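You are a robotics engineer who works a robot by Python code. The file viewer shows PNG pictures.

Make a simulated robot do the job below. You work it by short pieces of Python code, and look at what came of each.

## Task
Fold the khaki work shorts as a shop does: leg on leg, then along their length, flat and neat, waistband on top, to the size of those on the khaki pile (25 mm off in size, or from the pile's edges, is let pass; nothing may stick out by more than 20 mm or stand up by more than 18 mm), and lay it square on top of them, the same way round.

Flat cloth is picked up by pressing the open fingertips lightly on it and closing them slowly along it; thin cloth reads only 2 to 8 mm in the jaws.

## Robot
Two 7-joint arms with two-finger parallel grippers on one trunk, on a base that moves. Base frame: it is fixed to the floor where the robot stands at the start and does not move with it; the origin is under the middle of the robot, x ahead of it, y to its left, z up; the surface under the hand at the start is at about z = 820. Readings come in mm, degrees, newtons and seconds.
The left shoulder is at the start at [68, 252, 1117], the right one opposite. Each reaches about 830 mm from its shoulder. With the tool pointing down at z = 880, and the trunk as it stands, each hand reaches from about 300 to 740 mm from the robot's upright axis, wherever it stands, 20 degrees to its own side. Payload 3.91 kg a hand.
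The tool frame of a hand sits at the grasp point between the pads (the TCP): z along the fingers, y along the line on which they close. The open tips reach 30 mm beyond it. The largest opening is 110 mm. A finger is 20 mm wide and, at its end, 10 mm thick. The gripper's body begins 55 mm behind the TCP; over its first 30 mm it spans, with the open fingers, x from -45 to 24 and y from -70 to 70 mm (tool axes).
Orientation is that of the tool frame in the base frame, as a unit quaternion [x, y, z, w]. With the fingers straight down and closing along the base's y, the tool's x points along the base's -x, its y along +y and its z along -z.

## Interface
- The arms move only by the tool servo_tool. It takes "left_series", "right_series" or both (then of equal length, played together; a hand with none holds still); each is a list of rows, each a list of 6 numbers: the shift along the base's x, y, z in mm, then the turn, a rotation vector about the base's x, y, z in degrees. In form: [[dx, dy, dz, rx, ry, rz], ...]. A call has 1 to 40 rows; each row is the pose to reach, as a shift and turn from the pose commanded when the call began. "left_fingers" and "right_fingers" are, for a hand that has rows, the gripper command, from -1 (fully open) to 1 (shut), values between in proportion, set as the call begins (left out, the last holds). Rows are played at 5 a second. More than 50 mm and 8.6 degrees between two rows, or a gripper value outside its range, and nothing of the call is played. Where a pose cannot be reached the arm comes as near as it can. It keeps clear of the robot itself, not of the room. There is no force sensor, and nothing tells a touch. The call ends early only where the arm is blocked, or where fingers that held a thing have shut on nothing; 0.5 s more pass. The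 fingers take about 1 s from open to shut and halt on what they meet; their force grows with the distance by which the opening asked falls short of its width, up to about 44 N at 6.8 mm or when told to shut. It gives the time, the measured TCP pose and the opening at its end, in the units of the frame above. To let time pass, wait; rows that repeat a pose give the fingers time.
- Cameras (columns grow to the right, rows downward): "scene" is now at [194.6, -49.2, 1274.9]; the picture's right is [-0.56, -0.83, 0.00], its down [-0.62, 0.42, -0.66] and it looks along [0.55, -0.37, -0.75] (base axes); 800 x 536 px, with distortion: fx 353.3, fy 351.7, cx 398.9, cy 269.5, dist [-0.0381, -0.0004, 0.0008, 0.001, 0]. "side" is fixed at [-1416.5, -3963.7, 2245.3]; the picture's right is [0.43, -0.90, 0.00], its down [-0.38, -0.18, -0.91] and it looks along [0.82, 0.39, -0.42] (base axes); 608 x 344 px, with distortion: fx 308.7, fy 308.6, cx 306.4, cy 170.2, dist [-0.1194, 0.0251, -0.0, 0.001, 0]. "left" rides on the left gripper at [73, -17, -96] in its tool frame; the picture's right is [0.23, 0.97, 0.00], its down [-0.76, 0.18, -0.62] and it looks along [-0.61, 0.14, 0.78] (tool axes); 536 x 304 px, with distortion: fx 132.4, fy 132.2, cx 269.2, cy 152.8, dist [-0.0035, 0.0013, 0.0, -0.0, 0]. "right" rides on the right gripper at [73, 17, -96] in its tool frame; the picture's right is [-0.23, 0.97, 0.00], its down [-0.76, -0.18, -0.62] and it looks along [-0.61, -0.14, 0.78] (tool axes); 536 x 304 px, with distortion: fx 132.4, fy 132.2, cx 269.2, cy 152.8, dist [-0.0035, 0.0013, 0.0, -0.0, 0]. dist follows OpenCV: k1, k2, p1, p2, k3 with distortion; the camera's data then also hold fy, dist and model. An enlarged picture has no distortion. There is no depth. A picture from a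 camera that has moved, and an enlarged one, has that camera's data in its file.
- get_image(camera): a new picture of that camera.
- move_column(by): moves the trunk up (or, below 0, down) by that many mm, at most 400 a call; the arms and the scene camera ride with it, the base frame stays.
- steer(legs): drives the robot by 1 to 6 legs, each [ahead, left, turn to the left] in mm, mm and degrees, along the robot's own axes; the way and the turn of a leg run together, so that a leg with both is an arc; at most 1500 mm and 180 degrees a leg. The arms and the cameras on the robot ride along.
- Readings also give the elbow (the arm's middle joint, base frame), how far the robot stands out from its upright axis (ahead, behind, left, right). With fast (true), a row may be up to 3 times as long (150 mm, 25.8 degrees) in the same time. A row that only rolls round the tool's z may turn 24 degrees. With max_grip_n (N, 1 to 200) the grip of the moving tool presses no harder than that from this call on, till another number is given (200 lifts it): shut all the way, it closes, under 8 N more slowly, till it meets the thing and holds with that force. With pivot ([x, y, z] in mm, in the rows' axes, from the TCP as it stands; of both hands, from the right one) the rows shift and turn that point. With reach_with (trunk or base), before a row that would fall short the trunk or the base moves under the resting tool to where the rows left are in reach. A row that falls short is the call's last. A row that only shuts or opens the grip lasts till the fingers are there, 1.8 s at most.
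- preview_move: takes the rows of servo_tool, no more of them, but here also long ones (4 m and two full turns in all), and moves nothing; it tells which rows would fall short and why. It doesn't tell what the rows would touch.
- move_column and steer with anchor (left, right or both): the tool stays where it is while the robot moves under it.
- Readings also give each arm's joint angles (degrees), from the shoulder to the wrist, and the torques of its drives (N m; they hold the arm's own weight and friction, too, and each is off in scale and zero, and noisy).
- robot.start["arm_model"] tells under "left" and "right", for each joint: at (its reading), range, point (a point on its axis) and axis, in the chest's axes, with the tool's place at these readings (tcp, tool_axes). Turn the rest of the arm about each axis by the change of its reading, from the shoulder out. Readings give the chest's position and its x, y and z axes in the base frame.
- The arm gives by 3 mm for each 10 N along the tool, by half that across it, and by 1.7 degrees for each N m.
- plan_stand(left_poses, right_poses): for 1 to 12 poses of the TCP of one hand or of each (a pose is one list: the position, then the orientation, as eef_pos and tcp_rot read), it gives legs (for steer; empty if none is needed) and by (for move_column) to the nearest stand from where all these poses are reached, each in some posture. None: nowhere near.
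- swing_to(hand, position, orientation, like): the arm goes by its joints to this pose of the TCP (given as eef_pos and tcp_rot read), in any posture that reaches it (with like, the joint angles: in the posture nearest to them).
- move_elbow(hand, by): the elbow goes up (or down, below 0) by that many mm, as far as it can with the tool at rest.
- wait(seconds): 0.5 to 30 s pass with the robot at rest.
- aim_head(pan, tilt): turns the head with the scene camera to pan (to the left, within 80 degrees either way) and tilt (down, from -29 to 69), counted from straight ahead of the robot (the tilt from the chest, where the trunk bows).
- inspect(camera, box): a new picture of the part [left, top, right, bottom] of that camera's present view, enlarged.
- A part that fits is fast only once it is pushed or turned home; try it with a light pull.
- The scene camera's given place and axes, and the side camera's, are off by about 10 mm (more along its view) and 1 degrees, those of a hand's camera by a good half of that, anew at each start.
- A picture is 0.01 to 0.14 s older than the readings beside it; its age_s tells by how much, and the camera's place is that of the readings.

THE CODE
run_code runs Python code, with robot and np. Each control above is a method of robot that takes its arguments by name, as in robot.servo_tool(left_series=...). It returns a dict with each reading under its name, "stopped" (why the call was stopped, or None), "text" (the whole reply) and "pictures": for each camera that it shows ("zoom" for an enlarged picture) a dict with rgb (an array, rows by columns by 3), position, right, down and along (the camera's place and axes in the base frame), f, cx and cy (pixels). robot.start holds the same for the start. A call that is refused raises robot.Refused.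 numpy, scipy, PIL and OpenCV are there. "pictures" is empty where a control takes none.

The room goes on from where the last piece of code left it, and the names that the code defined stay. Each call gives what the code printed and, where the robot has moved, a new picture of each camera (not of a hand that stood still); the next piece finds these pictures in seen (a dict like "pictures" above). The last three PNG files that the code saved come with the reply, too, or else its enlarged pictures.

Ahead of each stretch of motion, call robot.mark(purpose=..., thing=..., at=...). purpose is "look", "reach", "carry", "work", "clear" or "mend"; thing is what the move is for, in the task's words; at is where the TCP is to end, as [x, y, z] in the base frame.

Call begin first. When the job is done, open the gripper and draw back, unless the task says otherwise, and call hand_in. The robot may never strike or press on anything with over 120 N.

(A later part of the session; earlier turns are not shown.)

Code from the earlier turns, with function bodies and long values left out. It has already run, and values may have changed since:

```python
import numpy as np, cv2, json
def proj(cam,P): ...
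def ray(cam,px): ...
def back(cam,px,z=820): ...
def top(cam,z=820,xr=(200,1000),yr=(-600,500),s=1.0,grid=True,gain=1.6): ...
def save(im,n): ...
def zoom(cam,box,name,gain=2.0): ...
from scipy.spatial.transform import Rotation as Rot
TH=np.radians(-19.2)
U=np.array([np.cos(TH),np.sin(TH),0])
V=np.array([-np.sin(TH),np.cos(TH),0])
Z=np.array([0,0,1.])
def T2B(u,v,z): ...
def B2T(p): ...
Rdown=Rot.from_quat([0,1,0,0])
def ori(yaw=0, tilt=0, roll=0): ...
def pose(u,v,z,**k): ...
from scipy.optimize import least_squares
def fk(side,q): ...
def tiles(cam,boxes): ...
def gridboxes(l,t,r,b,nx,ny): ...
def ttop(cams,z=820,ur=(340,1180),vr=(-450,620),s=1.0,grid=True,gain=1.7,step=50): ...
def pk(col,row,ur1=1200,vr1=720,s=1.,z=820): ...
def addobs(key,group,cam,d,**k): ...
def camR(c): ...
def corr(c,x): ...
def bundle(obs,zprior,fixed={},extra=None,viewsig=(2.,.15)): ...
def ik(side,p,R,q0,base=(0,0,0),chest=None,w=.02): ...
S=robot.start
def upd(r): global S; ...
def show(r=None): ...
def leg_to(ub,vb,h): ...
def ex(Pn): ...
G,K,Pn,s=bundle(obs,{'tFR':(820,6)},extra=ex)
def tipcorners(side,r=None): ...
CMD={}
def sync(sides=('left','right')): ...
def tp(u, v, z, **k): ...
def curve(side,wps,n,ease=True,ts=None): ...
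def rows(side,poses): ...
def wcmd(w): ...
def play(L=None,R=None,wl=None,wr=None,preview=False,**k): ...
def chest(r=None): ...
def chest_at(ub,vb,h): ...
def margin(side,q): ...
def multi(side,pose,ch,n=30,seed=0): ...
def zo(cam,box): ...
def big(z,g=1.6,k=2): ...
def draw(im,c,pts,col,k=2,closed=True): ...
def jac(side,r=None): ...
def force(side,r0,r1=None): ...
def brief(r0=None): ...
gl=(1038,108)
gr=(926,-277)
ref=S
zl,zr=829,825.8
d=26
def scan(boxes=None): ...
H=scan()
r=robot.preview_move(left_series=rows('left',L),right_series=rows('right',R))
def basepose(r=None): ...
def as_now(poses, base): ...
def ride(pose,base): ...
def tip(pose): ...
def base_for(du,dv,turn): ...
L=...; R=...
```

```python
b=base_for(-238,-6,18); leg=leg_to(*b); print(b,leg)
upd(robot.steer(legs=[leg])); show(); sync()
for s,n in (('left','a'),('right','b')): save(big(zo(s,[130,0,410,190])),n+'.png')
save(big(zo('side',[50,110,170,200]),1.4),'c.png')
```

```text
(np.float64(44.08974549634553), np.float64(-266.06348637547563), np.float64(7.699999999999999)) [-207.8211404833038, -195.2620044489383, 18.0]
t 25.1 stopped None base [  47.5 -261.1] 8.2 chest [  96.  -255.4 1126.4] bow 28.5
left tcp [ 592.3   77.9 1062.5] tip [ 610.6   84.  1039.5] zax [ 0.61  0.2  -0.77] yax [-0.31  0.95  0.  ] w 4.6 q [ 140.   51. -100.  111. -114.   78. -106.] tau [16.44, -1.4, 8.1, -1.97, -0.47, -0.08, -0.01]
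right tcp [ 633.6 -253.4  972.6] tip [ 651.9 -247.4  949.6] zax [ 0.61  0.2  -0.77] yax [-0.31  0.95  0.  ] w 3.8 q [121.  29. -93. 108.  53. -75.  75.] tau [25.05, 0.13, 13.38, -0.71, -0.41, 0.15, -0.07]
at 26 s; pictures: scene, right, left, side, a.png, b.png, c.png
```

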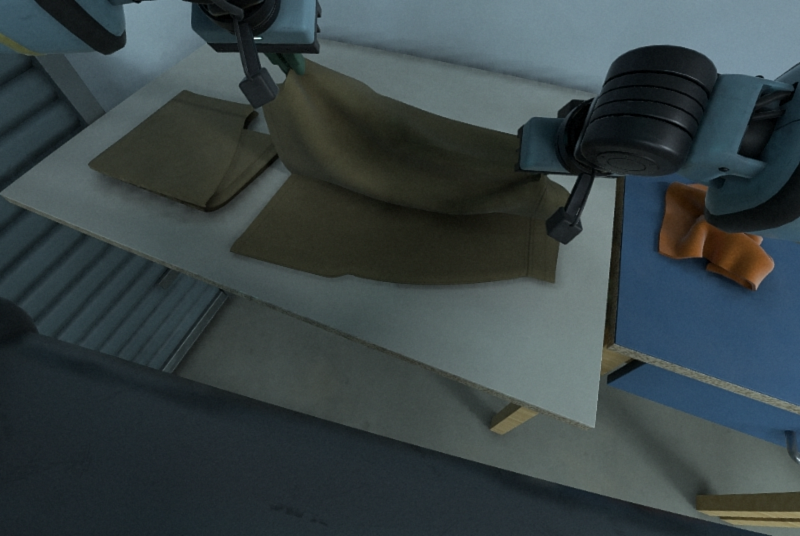

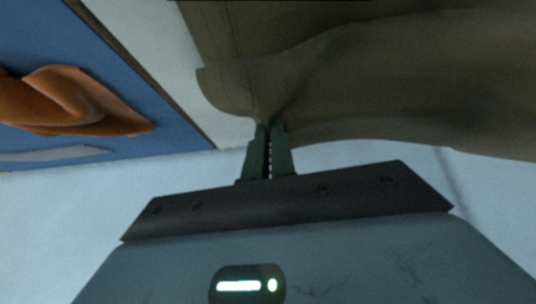

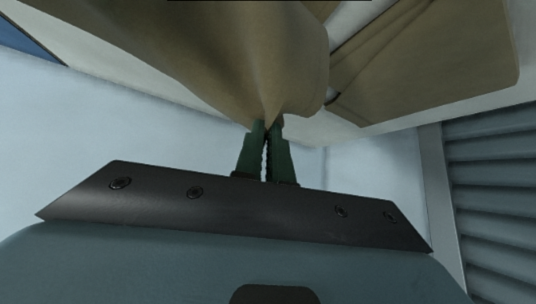

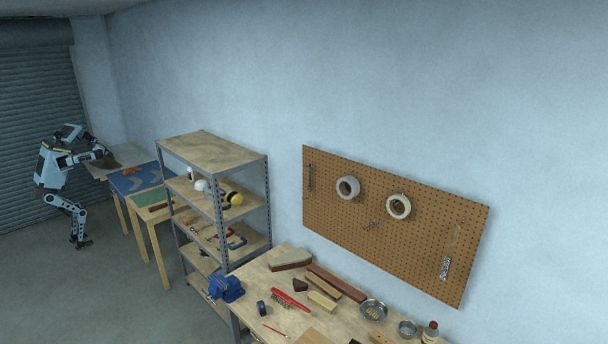

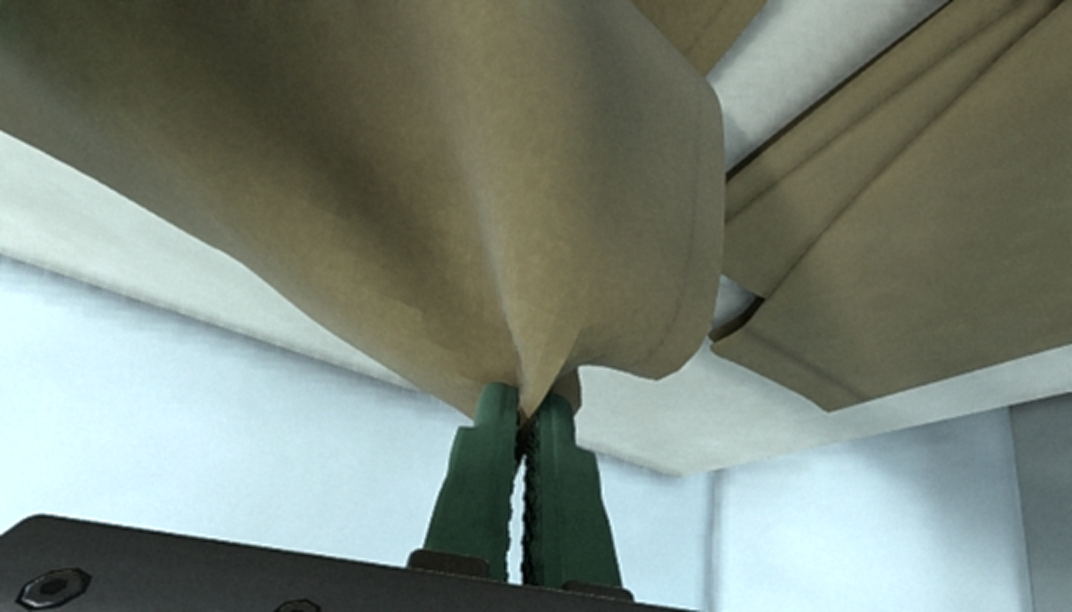

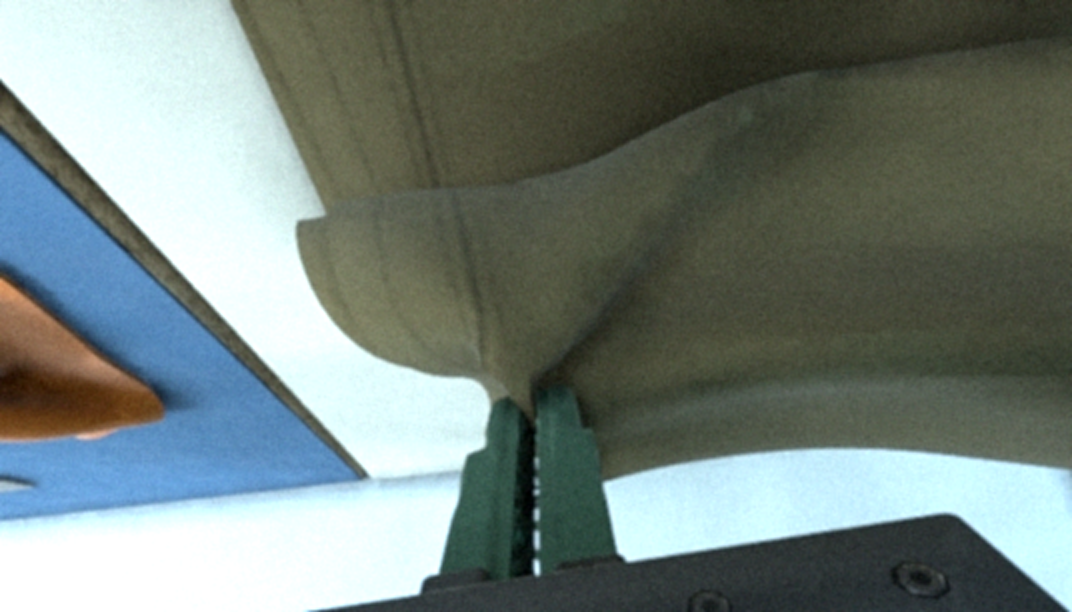

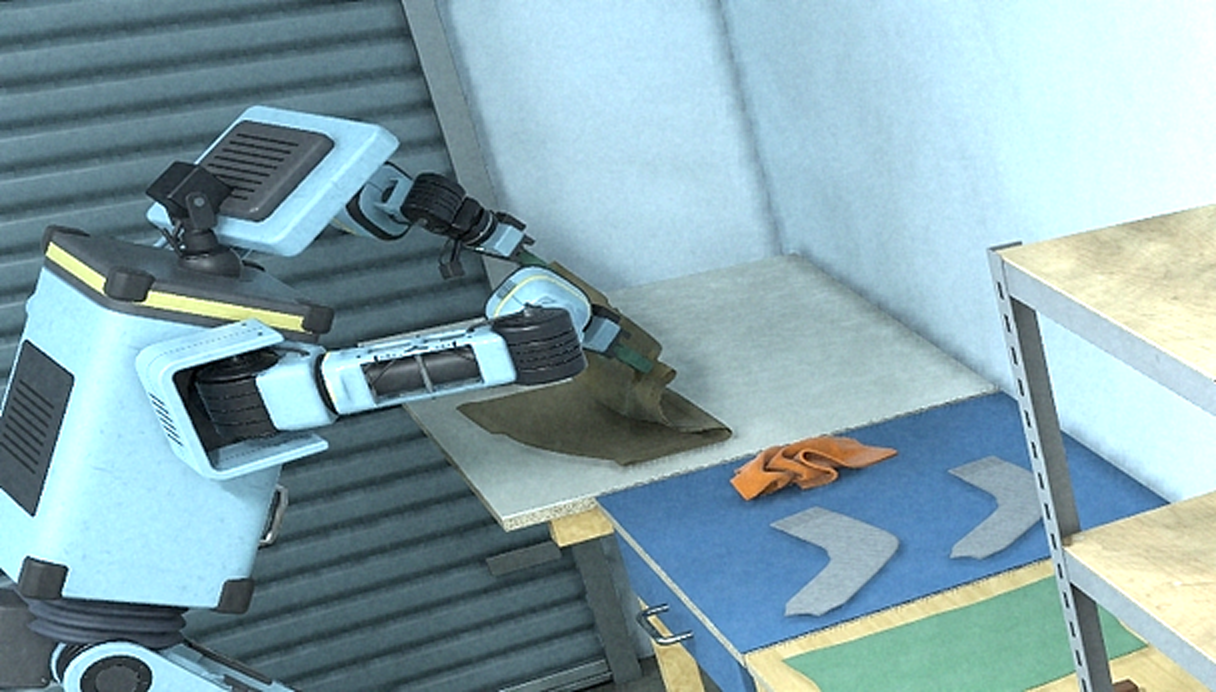

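```python
save(big(zo('side',[88,140,132,175]),1.6),'a.png')
H=scan(gridboxes(60,30,680,420,4,3)); H2=H; save(ttop(H,z=827,ur=(340,1000),vr=(-450,720)),'b.png')
save(big(zo('scene',[220,30,620,300]),1.8,1.4),'c.png')
```

```text
at 26 s; pictures: a.png, b.png, c.png
```

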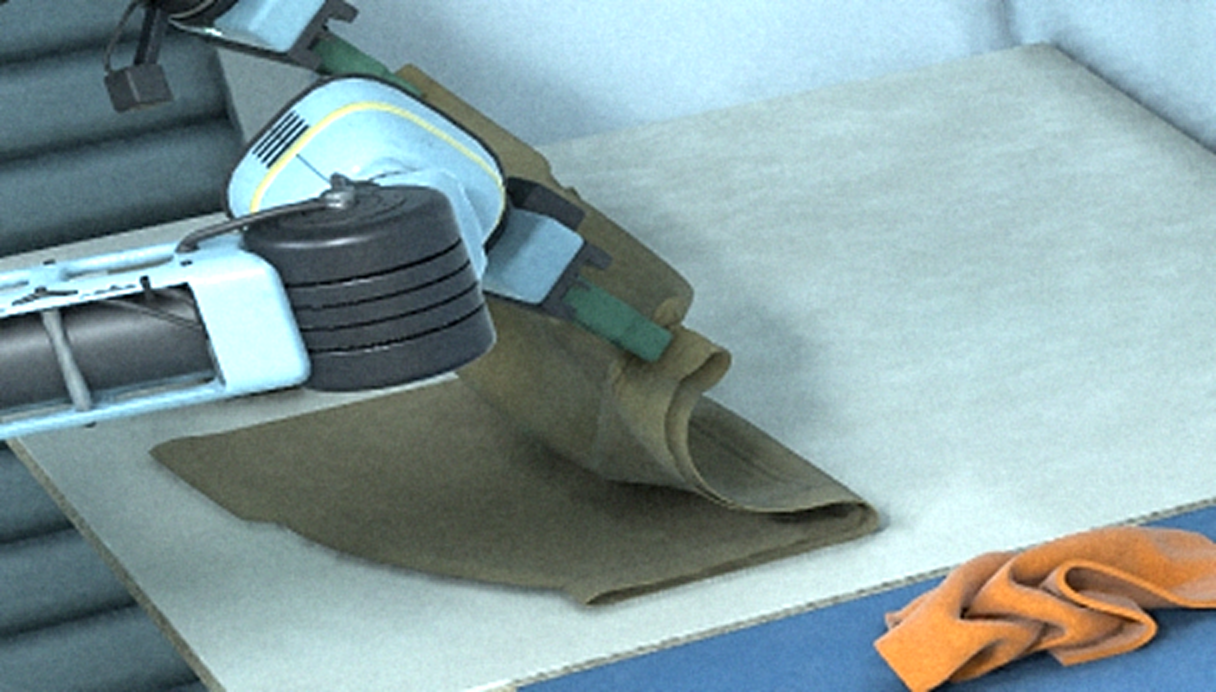

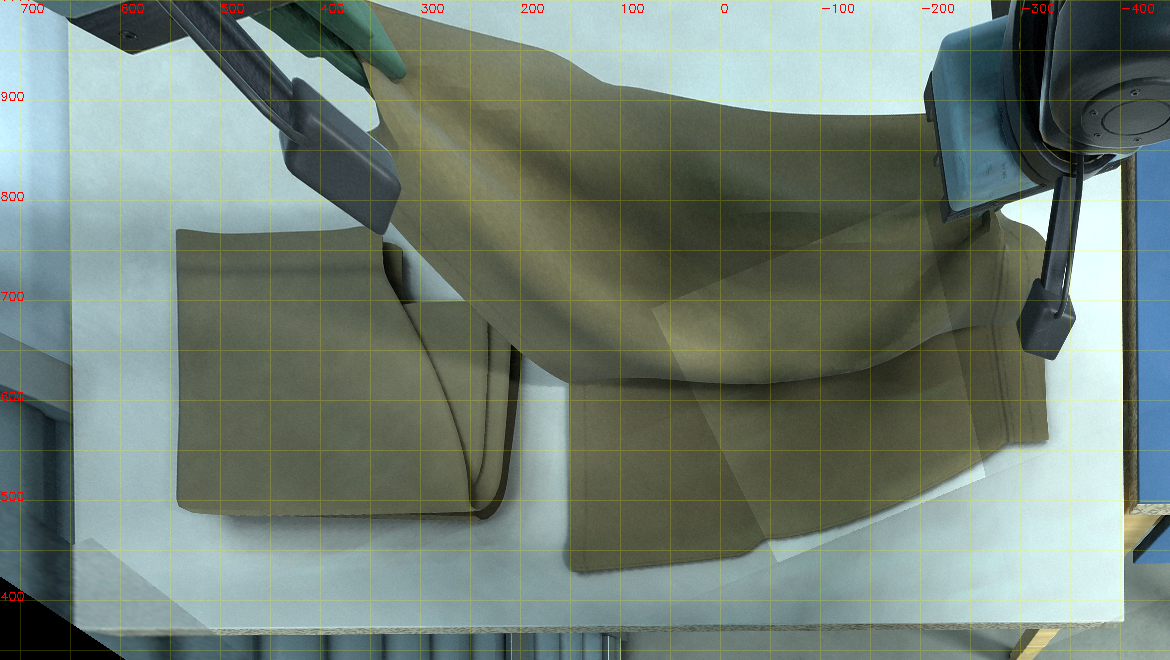

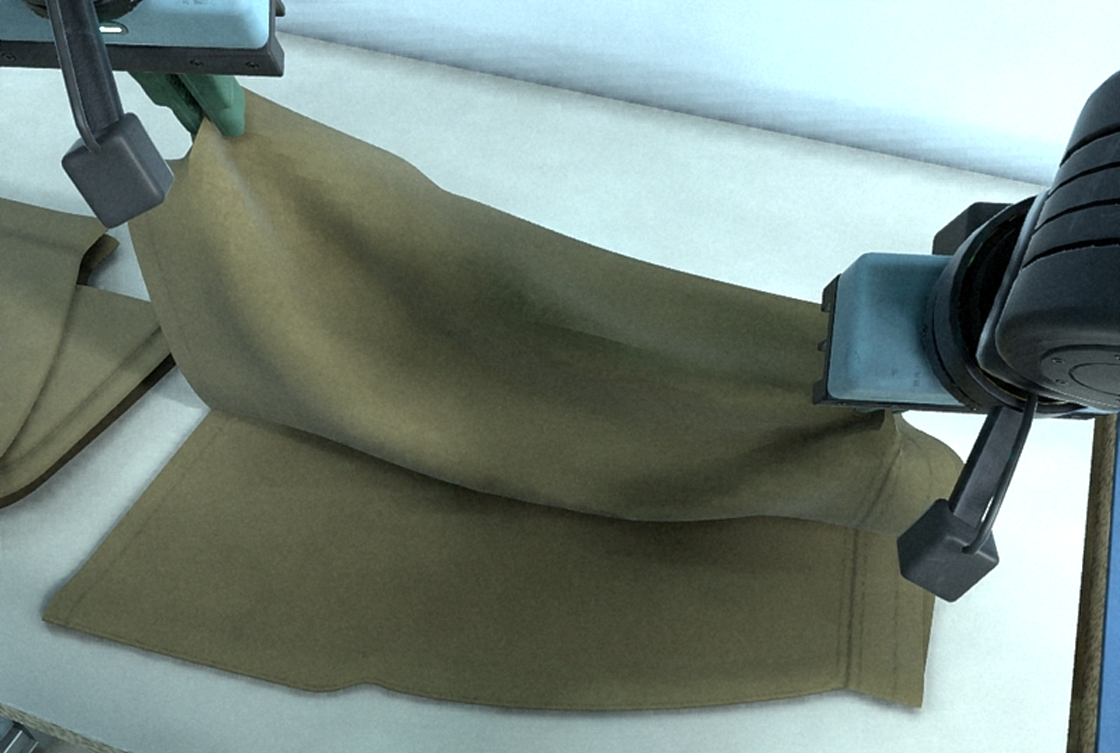

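```python
L=curve('left',[tp(545,83,985,tilt=46,yaw=0),tp(497,82,885,tilt=52)],9)
R=curve('right',[tp(625,-247,920,tilt=48),tp(604,-246,872,tilt=56)],9)
r=robot.preview_move(left_series=rows('left',L+[tp(470,82,850,tilt=52)]),right_series=rows('right',R+[tp(585,-246,850,tilt=56)])); print(r['text'])
r=robot.preview_move(left_series=rows('left',L),right_series=rows('right',R)); print(r['text'])
if r['text'].startswith('every'):
    play(L,R); show()
    save(big(zo('side',[88,140,132,175]),1.6),'a.png')
    H=scan(gridboxes(180,60,680,340,3,2)); save(ttop(H,z=835,ur=(380,860),vr=(-420,260),s=1.7),'b.png')
    save(np.vstack([big(zo(s,[130,0,410,190]),k=1.5) for s in ('left','right')]),'c.png')
```

```text
every row is in reach
every row is in reach
t 28.8 stopped None base [  47.1 -261.5] 8.2 chest [  94.7 -256.6 1126.8] bow 28.4
left tcp [473.2  81.2 903.9] tip [496.9  81.1 885.5] zax [ 0.79 -0.   -0.61] yax [0.01 1.   0.  ] w 4.6 q [ 118.   75. -112.  140. -162.   57.  -98.] tau [9.04, 0.93, 6.46, 1.94, -0.56, 0.27, 0.07]
right tcp [ 579.1 -247.2  889.4] tip [ 604.  -247.1  872.7] zax [ 0.83  0.   -0.56] yax [-0.  1. -0.] w 3.8 q [ 112.   19. -105.  115.   23.  -96.  110.] tau [23.24, 0.24, 11.93, 0.81, -0.62, -0.51, 0.1]
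at 29 s; pictures: scene, right, left, side, a.png, b.png, c.png
```

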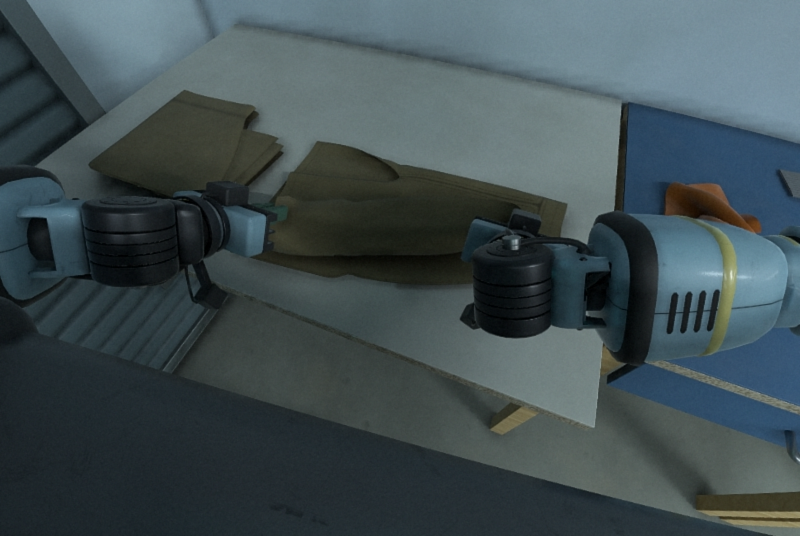

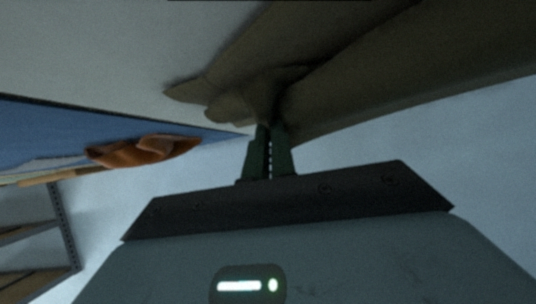

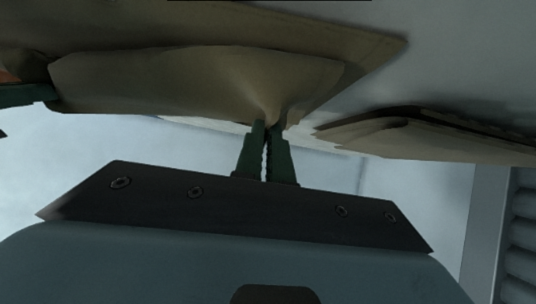

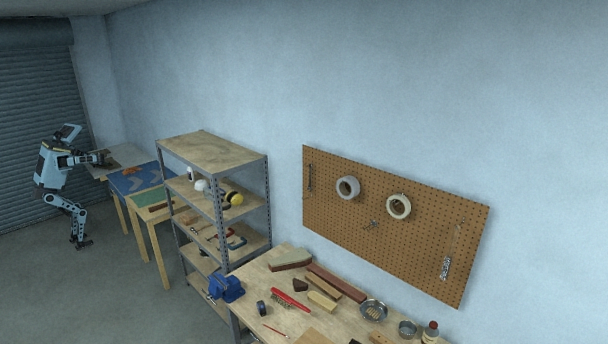

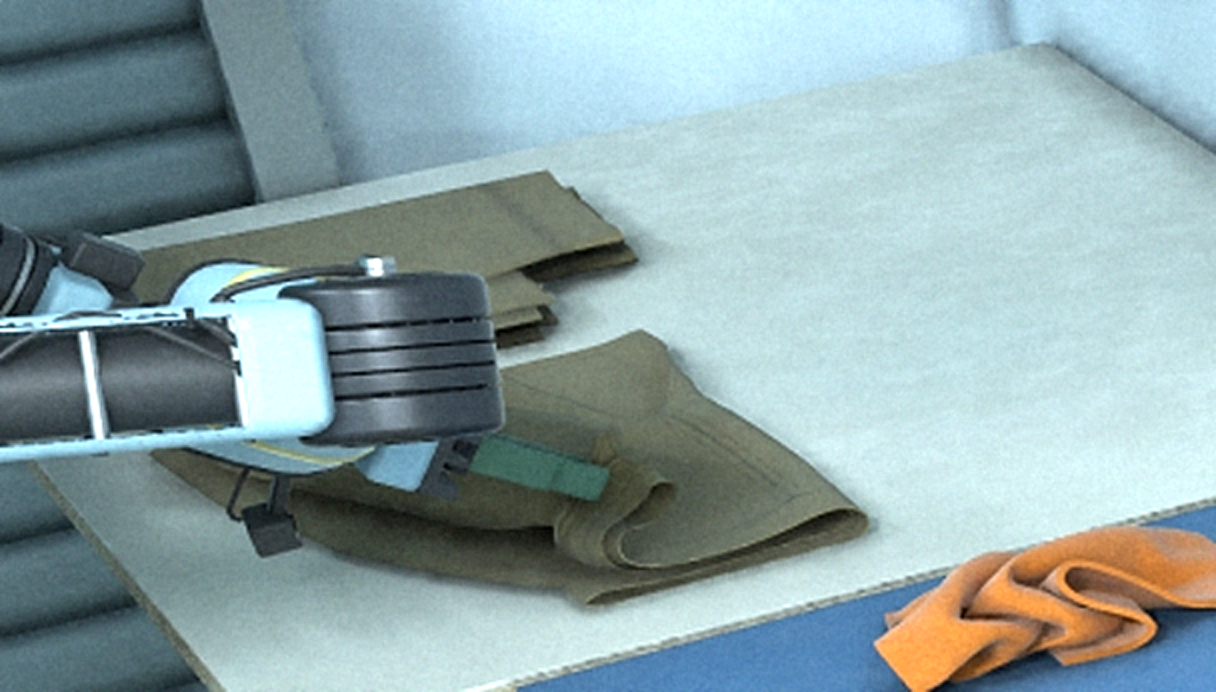

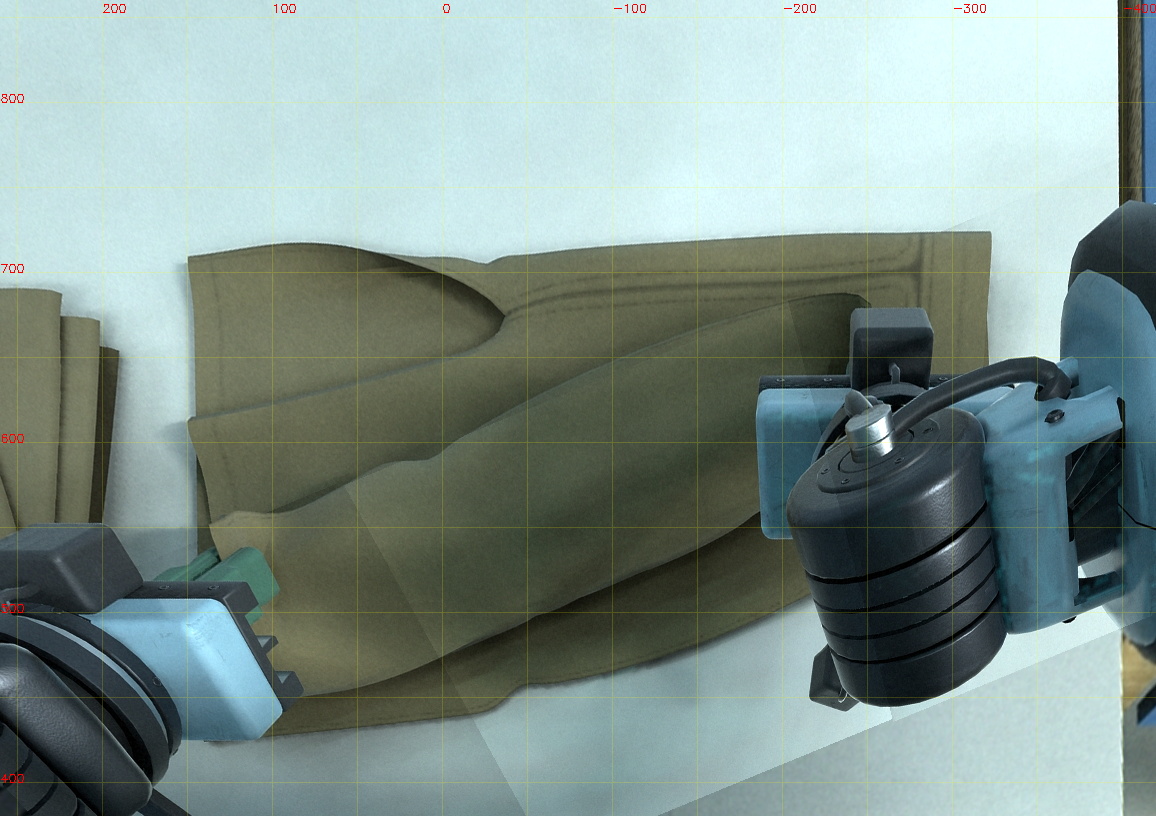

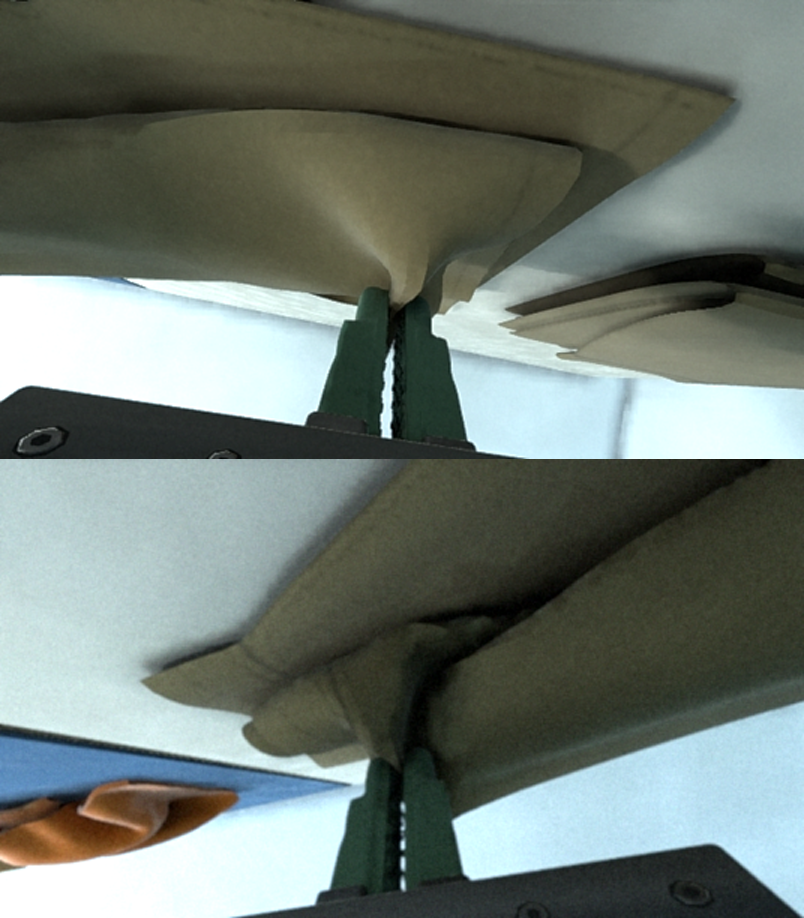

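```python
robot.mark(purpose='mend',thing='khaki work shorts: lay the upper leg again with the crease on the centre seam',at=list(map(float,tp(590,82,890,tilt=68)[0])))
L=curve('left',[tp(640,82,1005,tilt=56),tp(778,81,1078,tilt=60)],12)
R=curve('right',[tp(695,-246,935,tilt=58),tp(780,-246,968,tilt=60)],12)
r=robot.preview_move(left_series=rows('left',L),right_series=rows('right',R)); print(r['text'])
if r['text'].startswith('every'):
    play(L,R); show()
    save(big(zo('side',[88,132,140,175]),1.6),'a.png')
    save(np.vstack([big(zo(s,[130,0,410,190]),k=1.5) for s in ('left','right')]),'c.png')
```

```text
every row is in reach
t 32.7 stopped None base [  47.1 -261.5] 8.2 chest [  94.8 -256.6 1126.4] bow 28.5
left tcp [ 751.3   80.3 1093. ] tip [ 777.2   80.4 1078. ] zax [ 0.87  0.   -0.5 ] yax [-0.  1.  0.] w 4.6 q [ 134.   40. -102.   82. -122.   43. -127.] tau [21.38, 0.05, 7.88, -1.09, -0.43, -0.58, 0.04]
right tcp [ 753.3 -246.8  983.1] tip [ 779.2 -247.   968.1] zax [ 0.87 -0.01 -0.5 ] yax [ 0.01  1.   -0.  ] w 3.8 q [120.  18. -99.  85.  31. -73.  90.] tau [28.26, 0.13, 12.69, -0.87, -0.74, -0.16, 0.1]
at 34 s; pictures: scene, right, left, side, a.png, c.png
```

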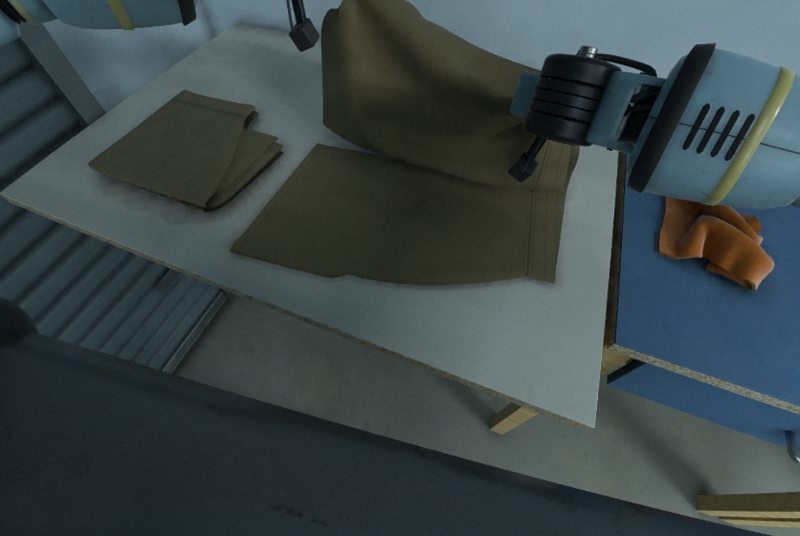

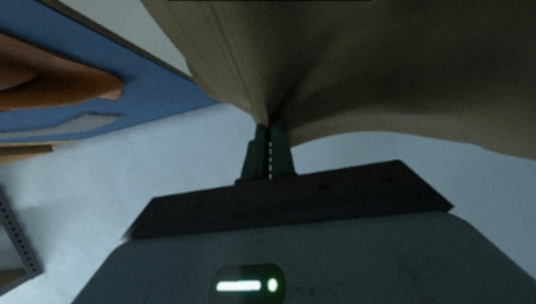

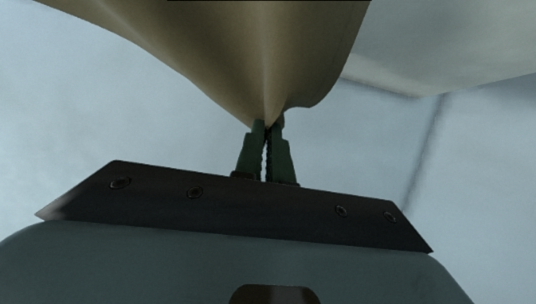

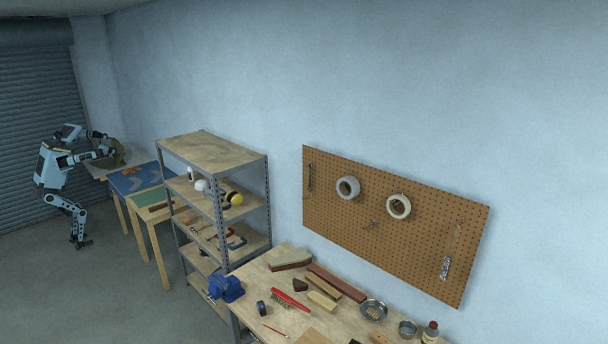

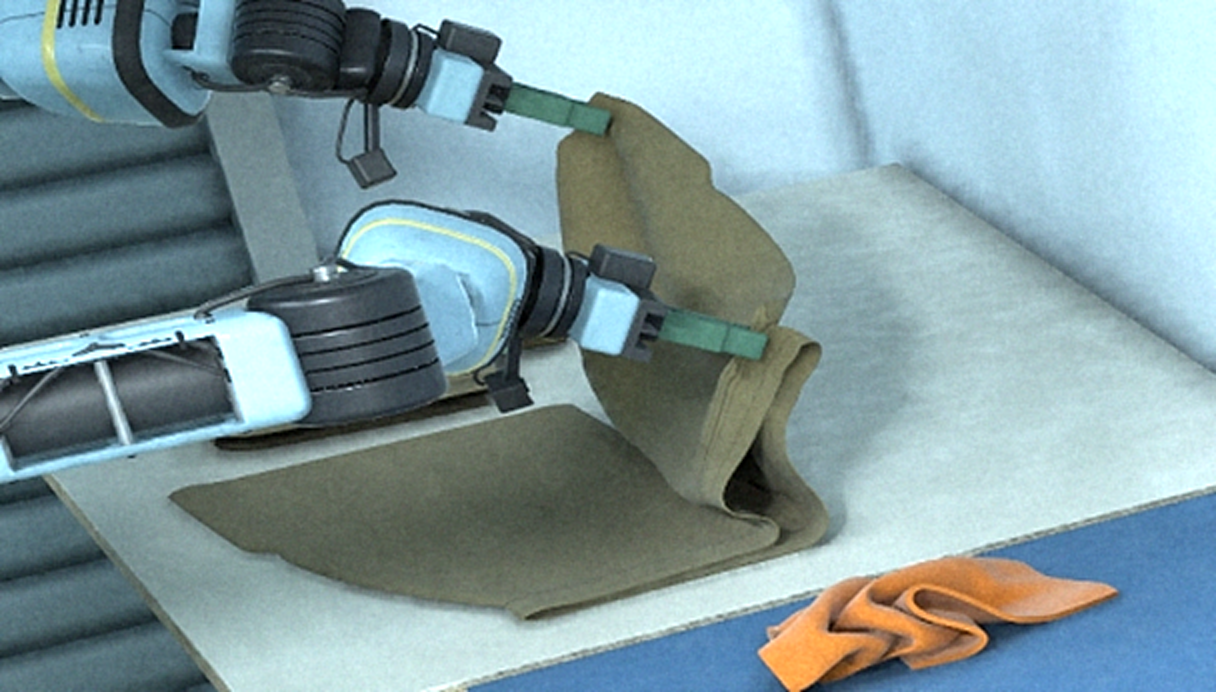

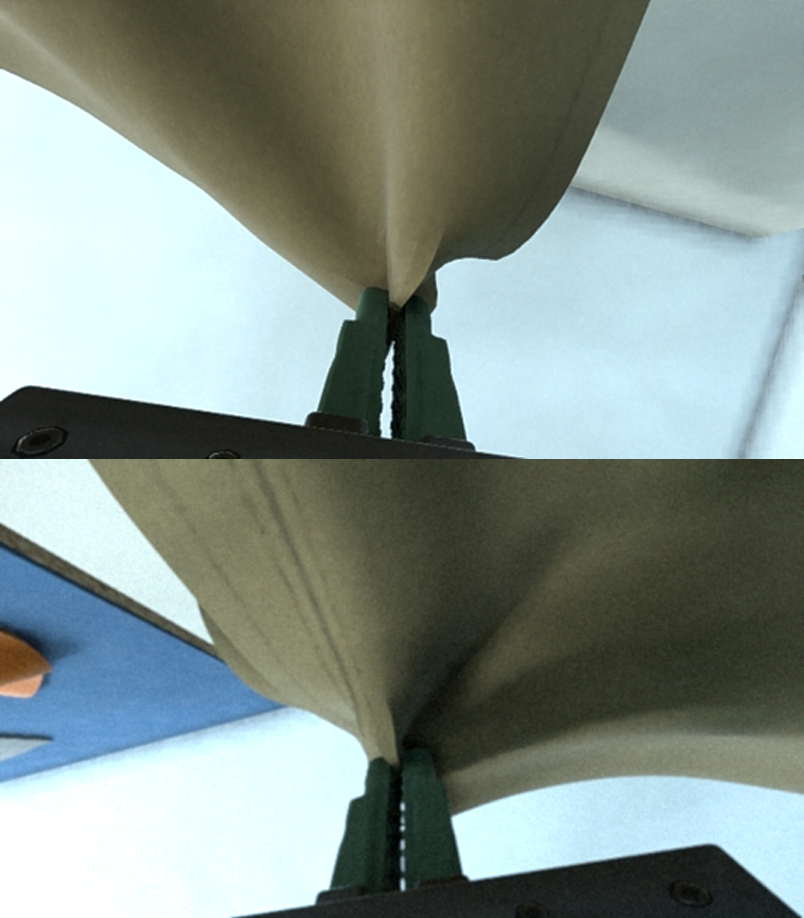

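```python
zs=zo('side',[75,128,175,200]); save(big(zs,1.4),'a.png')
im=big(zs,1.4)
for n in ('tFL','tFR','tNR','tNL','pWL','pWR','nho'):
    a=(proj(zs,Pn[n])+.5)*2-.5; cv2.circle(im,tuple(a.round().astype(int)),3,(255,0,0),-1); print(n,a.round())
save(im,'a.png')
```

```text
tFL [684. 109.]
tFR [946. 281.]
tNR [314. 448.]
tNL [127. 226.]
pWL [444. 172.]
pWR [481. 205.]
nho [254. 306.]
at 34 s; pictures: a.png
```

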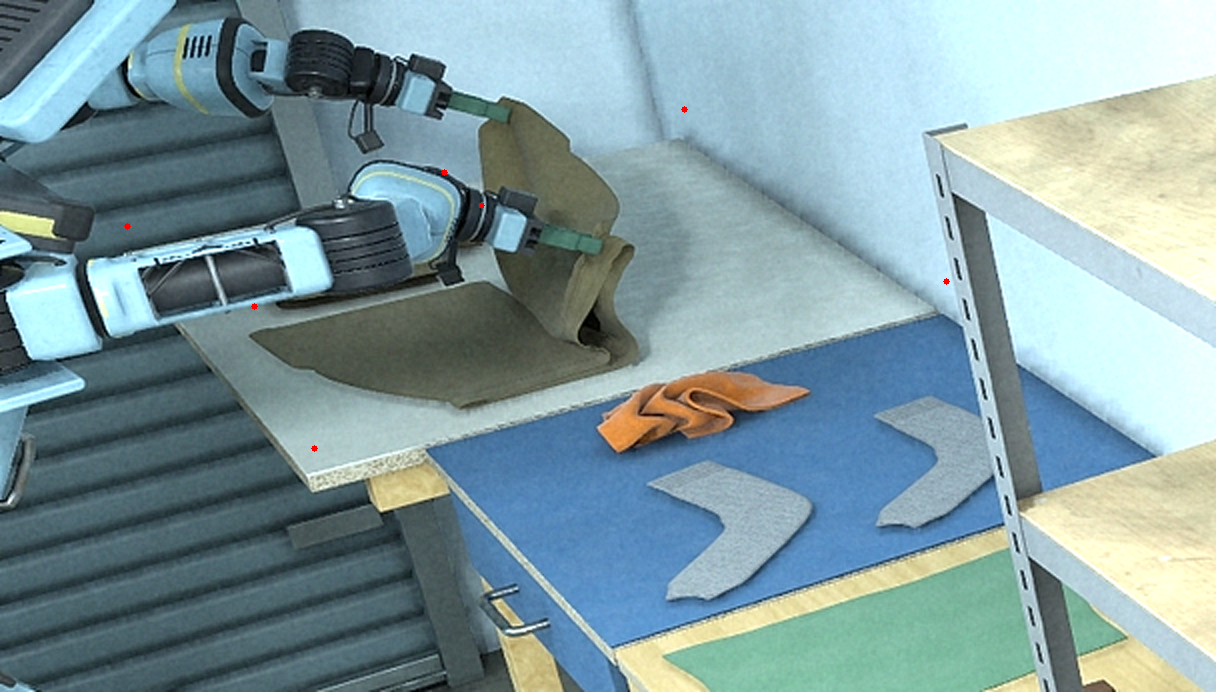

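```python
pts=np.array([Pn['tFL'],Pn['tFR'],Pn['tNR'],Pn['nho']]); px=(np.array([[679,139],[941,312],[307,479],[249,336]])+.5)/2-.5
f=lambda x: np.concatenate([(proj(corr(zs,x),pts)-px).ravel(),x[:3]/20])
sol=least_squares(f,np.zeros(6)); G['side']=sol.x; print(sol.x.round(2),sol.fun.round(1))
def sideview(v,ur=(520,900),zr=(800,1020),s=3.,gain=1.7):
    c0=corr(robot.start['pictures']['side'],G['side'])
    a=proj(c0,[T2B(u,v,z) for u in ur for z in zr]); box=[int(a[:,0].min()-1),int(a[:,1].min()-1),int(a[:,0].max()+2),int(a[:,1].max()+2)]
    c=corr(zo('side',box),G['side'])
    us=ur[0]+np.arange(int((ur[1]-ur[0])*s))/s; zz=zr[1]-np.arange(int((zr[1]-zr[0])*s))/s
    A,B=np.meshgrid(us,zz); uv=proj(c,A[...,None]*U+v*V+B[...,None]*Z).astype(np.float32)
    im=np.clip(cv2.remap(c['rgb'],uv[...,0],uv[...,1],cv2.INTER_CUBIC)*float(gain),0,255).astype(np.uint8); o=im.copy()
    for u in range(int(np.ceil(ur[0]/20))*20,ur[1],20):
        x=int((u-ur[0])*s); cv2.line(o,(x,0),(x,im.shape[0]),(255,255,0),1)
    for z in range(int(np.ceil(zr[0]/20))*20,zr[1],20):
        y=int((zr[1]-z)*s); cv2.line(o,(0,y),(im.shape[1],y),(255,255,0),1)
    im=cv2.addWeighted(im,.82,o,.18,0)
    for u in range(int(np.ceil(ur[0]/40))*40,ur[1],40): cv2.putText(im,str(u),(int((u-ur[0])*s),12),0,.4,(255,0,0),1)
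    for z in range(int(np.ceil(zr[0]/20))*20,zr[1],20): cv2.putText(im,str(z),(0,int((zr[1]-z)*s)),0,.4,(255,0,0),1)
    return im
save(sideview(-322),'a.png')
save(big(zo('scene',[280,0,620,300]),1.8,1.4),'b.png')
```

```text
[ 0.2  -5.56 -2.73  0.58  0.11 -0.06] [ 0.3  0.  -0.  -0.   0.1 -0.3 -0.4  0.3  0.  -0.3 -0.1]
at 34 s; pictures: a.png, b.png
```

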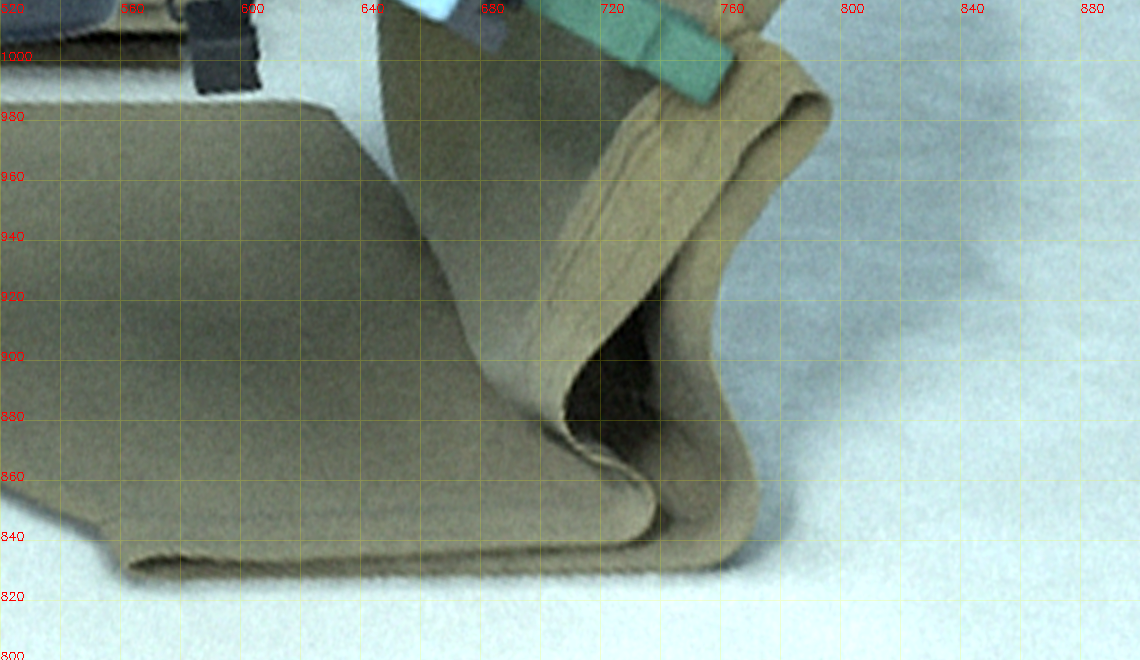

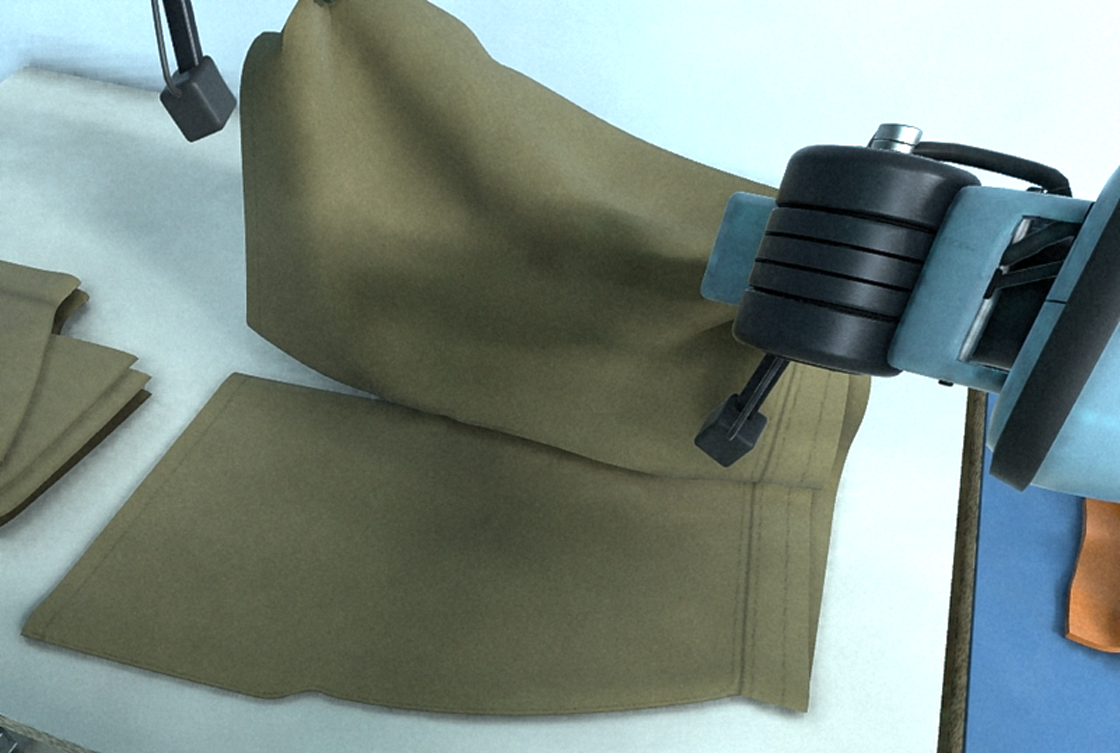

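```python
c=corr(zo('side',[100,135,130,170]),G['side']); im=big(c,1.5)
for s in ('left','right'):
    R=CMD[s][1].as_matrix(); p=CMD[s][0]; y=17 if s=='right' else -17
    for x,z in ((73,-96),(0,30),(0,0),(0,-55),(100,-96),(73,-126),(100,-126)):
        a=(proj(c,p+R@[x,y if x else 0,z])+.5)*2-.5; cv2.circle(im,tuple(a.round().astype(int)),3,(255,0,0) if x in(0,73) and z!=-126 else (255,255,0),-1)
save(im,'a.png')
```

```text
at 34 s; pictures: a.png
```

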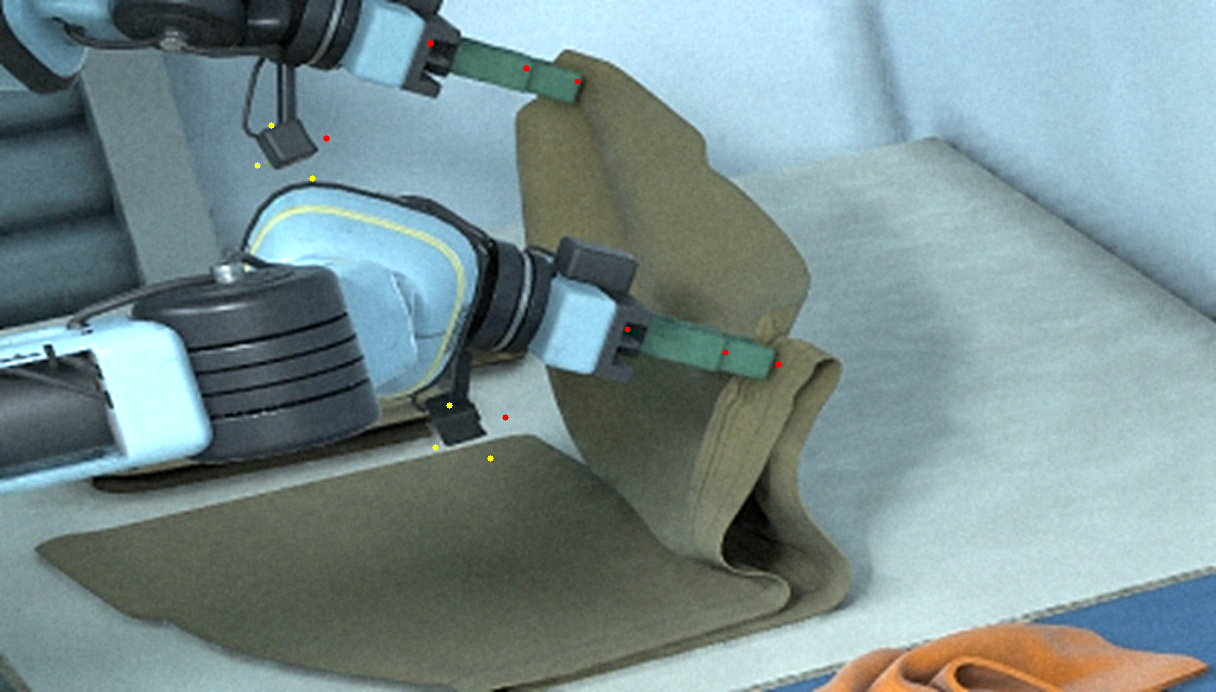

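```python
L=curve('left',[tp(700,82,990,tilt=66),tp(610,82,892,tilt=72)],12)
R=curve('right',[tp(745,-246,928,tilt=65),tp(702,-246,888,tilt=70)],12)
r=robot.preview_move(left_series=rows('left',L),right_series=rows('right',R)); print(r['text'])
if r['text'].startswith('every'):
    play(L,R); show(); print(B2T(S['left_elbow']),B2T(S['right_elbow']))
    save(sideview(-322,zr=(800,960)),'a.png')
    H=scan(gridboxes(180,60,680,340,3,2)); save(ttop(H,z=835,ur=(380,860),vr=(-420,260),s=1.7),'b.png')
    save(np.vstack([big(zo(s,[130,0,410,190]),k=1.5) for s in ('left','right')]),'c.png')
```

```text
left hand would fall short: row 10, 11, 12 (row 10: joint 5, 7 at its end (1 is at the shoulder); short by 20.0 mm and 1.0 degrees; another posture of the arm reaches the last pose; with reach_with the robot looks for a place from which the rows are in reach)
at 34 s; pictures: scene, side
```

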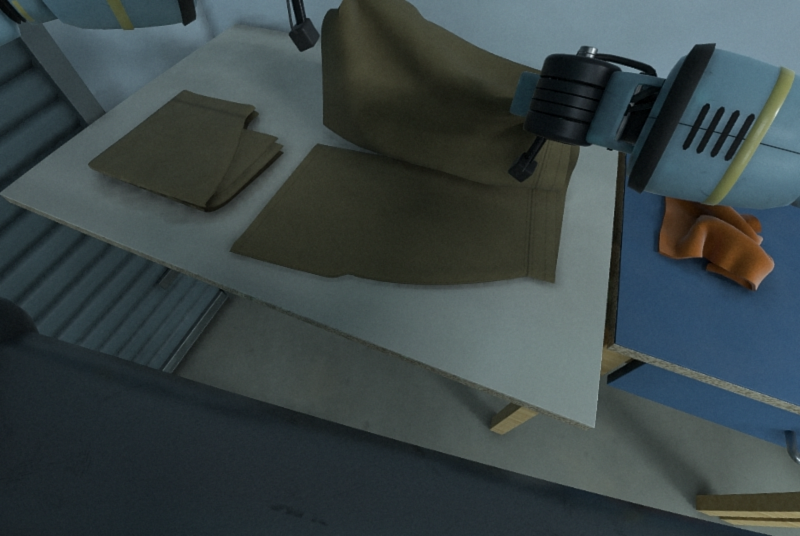

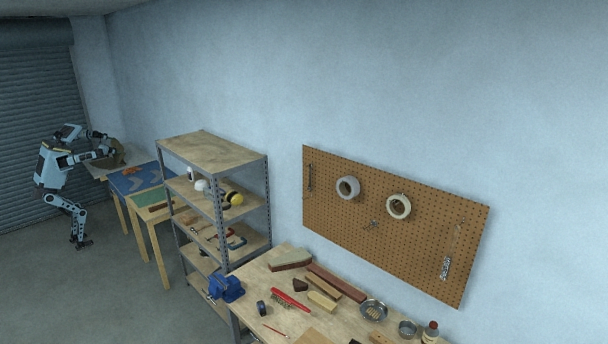

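```python
def ori(yaw=0,tilt=0,roll=0,head=0):
    return Rot.from_rotvec(Z*(TH+np.radians(head)))*Rot.from_rotvec([0,-np.radians(tilt),0])*Rot.from_rotvec([np.radians(roll),0,0])*Rot.from_rotvec(Z*np.radians(yaw))*Rdown
for tilt,head in ((66,0),(62,0),(58,0),(70,10),(70,-10),(66,8),(70,18)):
    L=curve('left',[tp(700,82,990,tilt=(60+tilt)/2,head=head/2),tp(610,82,892,tilt=tilt,head=head)],12)+[tp(575,82,885,tilt=tilt,head=head),tp(535,82,890,tilt=tilt,head=head),tp(495,82,900,tilt=tilt,head=head)]
    print(tilt,head,robot.preview_move(left_series=rows('left',L))['text'][:150])
```

```text
66 0 left hand would fall short: row 11, 12, 13 (row 11: joint 5 at its end (1 is at the shoulder); short by 3.0 mm and 0.0 degrees; another posture of the
62 0 every row is in reach
58 0 every row is in reach
70 10 left hand would fall short: row 8, 9, 10, 11, 12, 13, 14, 15 (row 8: joint 5 at its end (1 is at the shoulder); short by 16.0 mm and 1.0 degrees; anot
70 -10 every row is in reach
66 8 left hand would fall short: row 9, 10, 11, 12, 13, 14, 15 (row 9: joint 5 at its end (1 is at the shoulder); short by 13.0 mm and 1.0 degrees; another
70 18 left hand would fall short: row 8, 9, 10, 11, 12, 13, 14, 15 (row 8: joint 5 at its end (1 is at the shoulder); short by 14.0 mm and 1.0 degrees; anot
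at 34 s; pictures: scene, side
```

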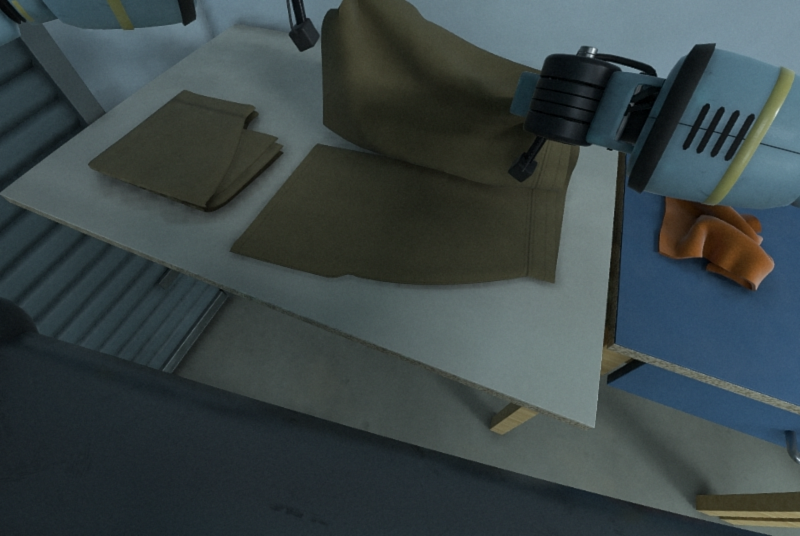

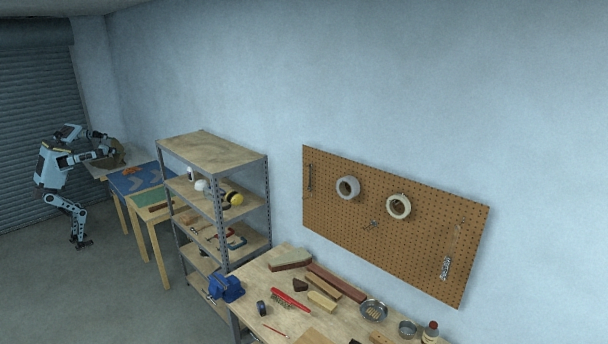

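```python
L=curve('left',[tp(700,82,990,tilt=65,head=-5),tp(610,81,892,tilt=70,head=-10)],12)
R=curve('right',[tp(745,-246,928,tilt=65),tp(702,-246,888,tilt=70)],12)
r=robot.preview_move(left_series=rows('left',L),right_series=rows('right',R)); print(r['text'])
def look1():
    save(sideview(-322,zr=(800,960)),'a.png')
    H=scan(gridboxes(180,60,680,340,3,2)); save(ttop(H,z=835,ur=(380,860),vr=(-420,260),s=1.7),'b.png')
    save(np.vstack([big(zo(s,[130,0,410,190]),k=1.5) for s in ('left','right')]),'c.png')
if r['text'].startswith('every'):
    play(L,R); show(); print(B2T(S['left_elbow']),B2T(S['right_elbow'])); look1()
```

```text
every row is in reach
t 37.3 stopped None base [  47.1 -261.5] 8.2 chest [  95.  -256.5 1126.1] bow 28.5
left tcp [582.1  85.3 902.3] tip [609.9  80.4 892.2] zax [ 0.93 -0.16 -0.34] yax [0.17 0.98 0.  ] w 4.6 q [  52.   57.  -37.  118. -164.   37. -134.] tau [11.75, 8.78, 6.67, 4.1, -0.4, -0.61, 0.09]
right tcp [ 673.9 -246.6  898.5] tip [ 702.1 -246.6  888.2] zax [ 0.94 -0.   -0.34] yax [ 0.  1. -0.] w 3.8 q [ 111.   18. -108.  100.    9.  -86.  108.] tau [25.78, -0.01, 12.21, 0.18, -0.67, -0.35, 0.02]
[141.45882451 274.91273337 944.8       ] [ 475.23782614 -537.61418192 1066.1       ]
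at 38 s; pictures: scene, right, left, side, a.png, b.png, c.png
```

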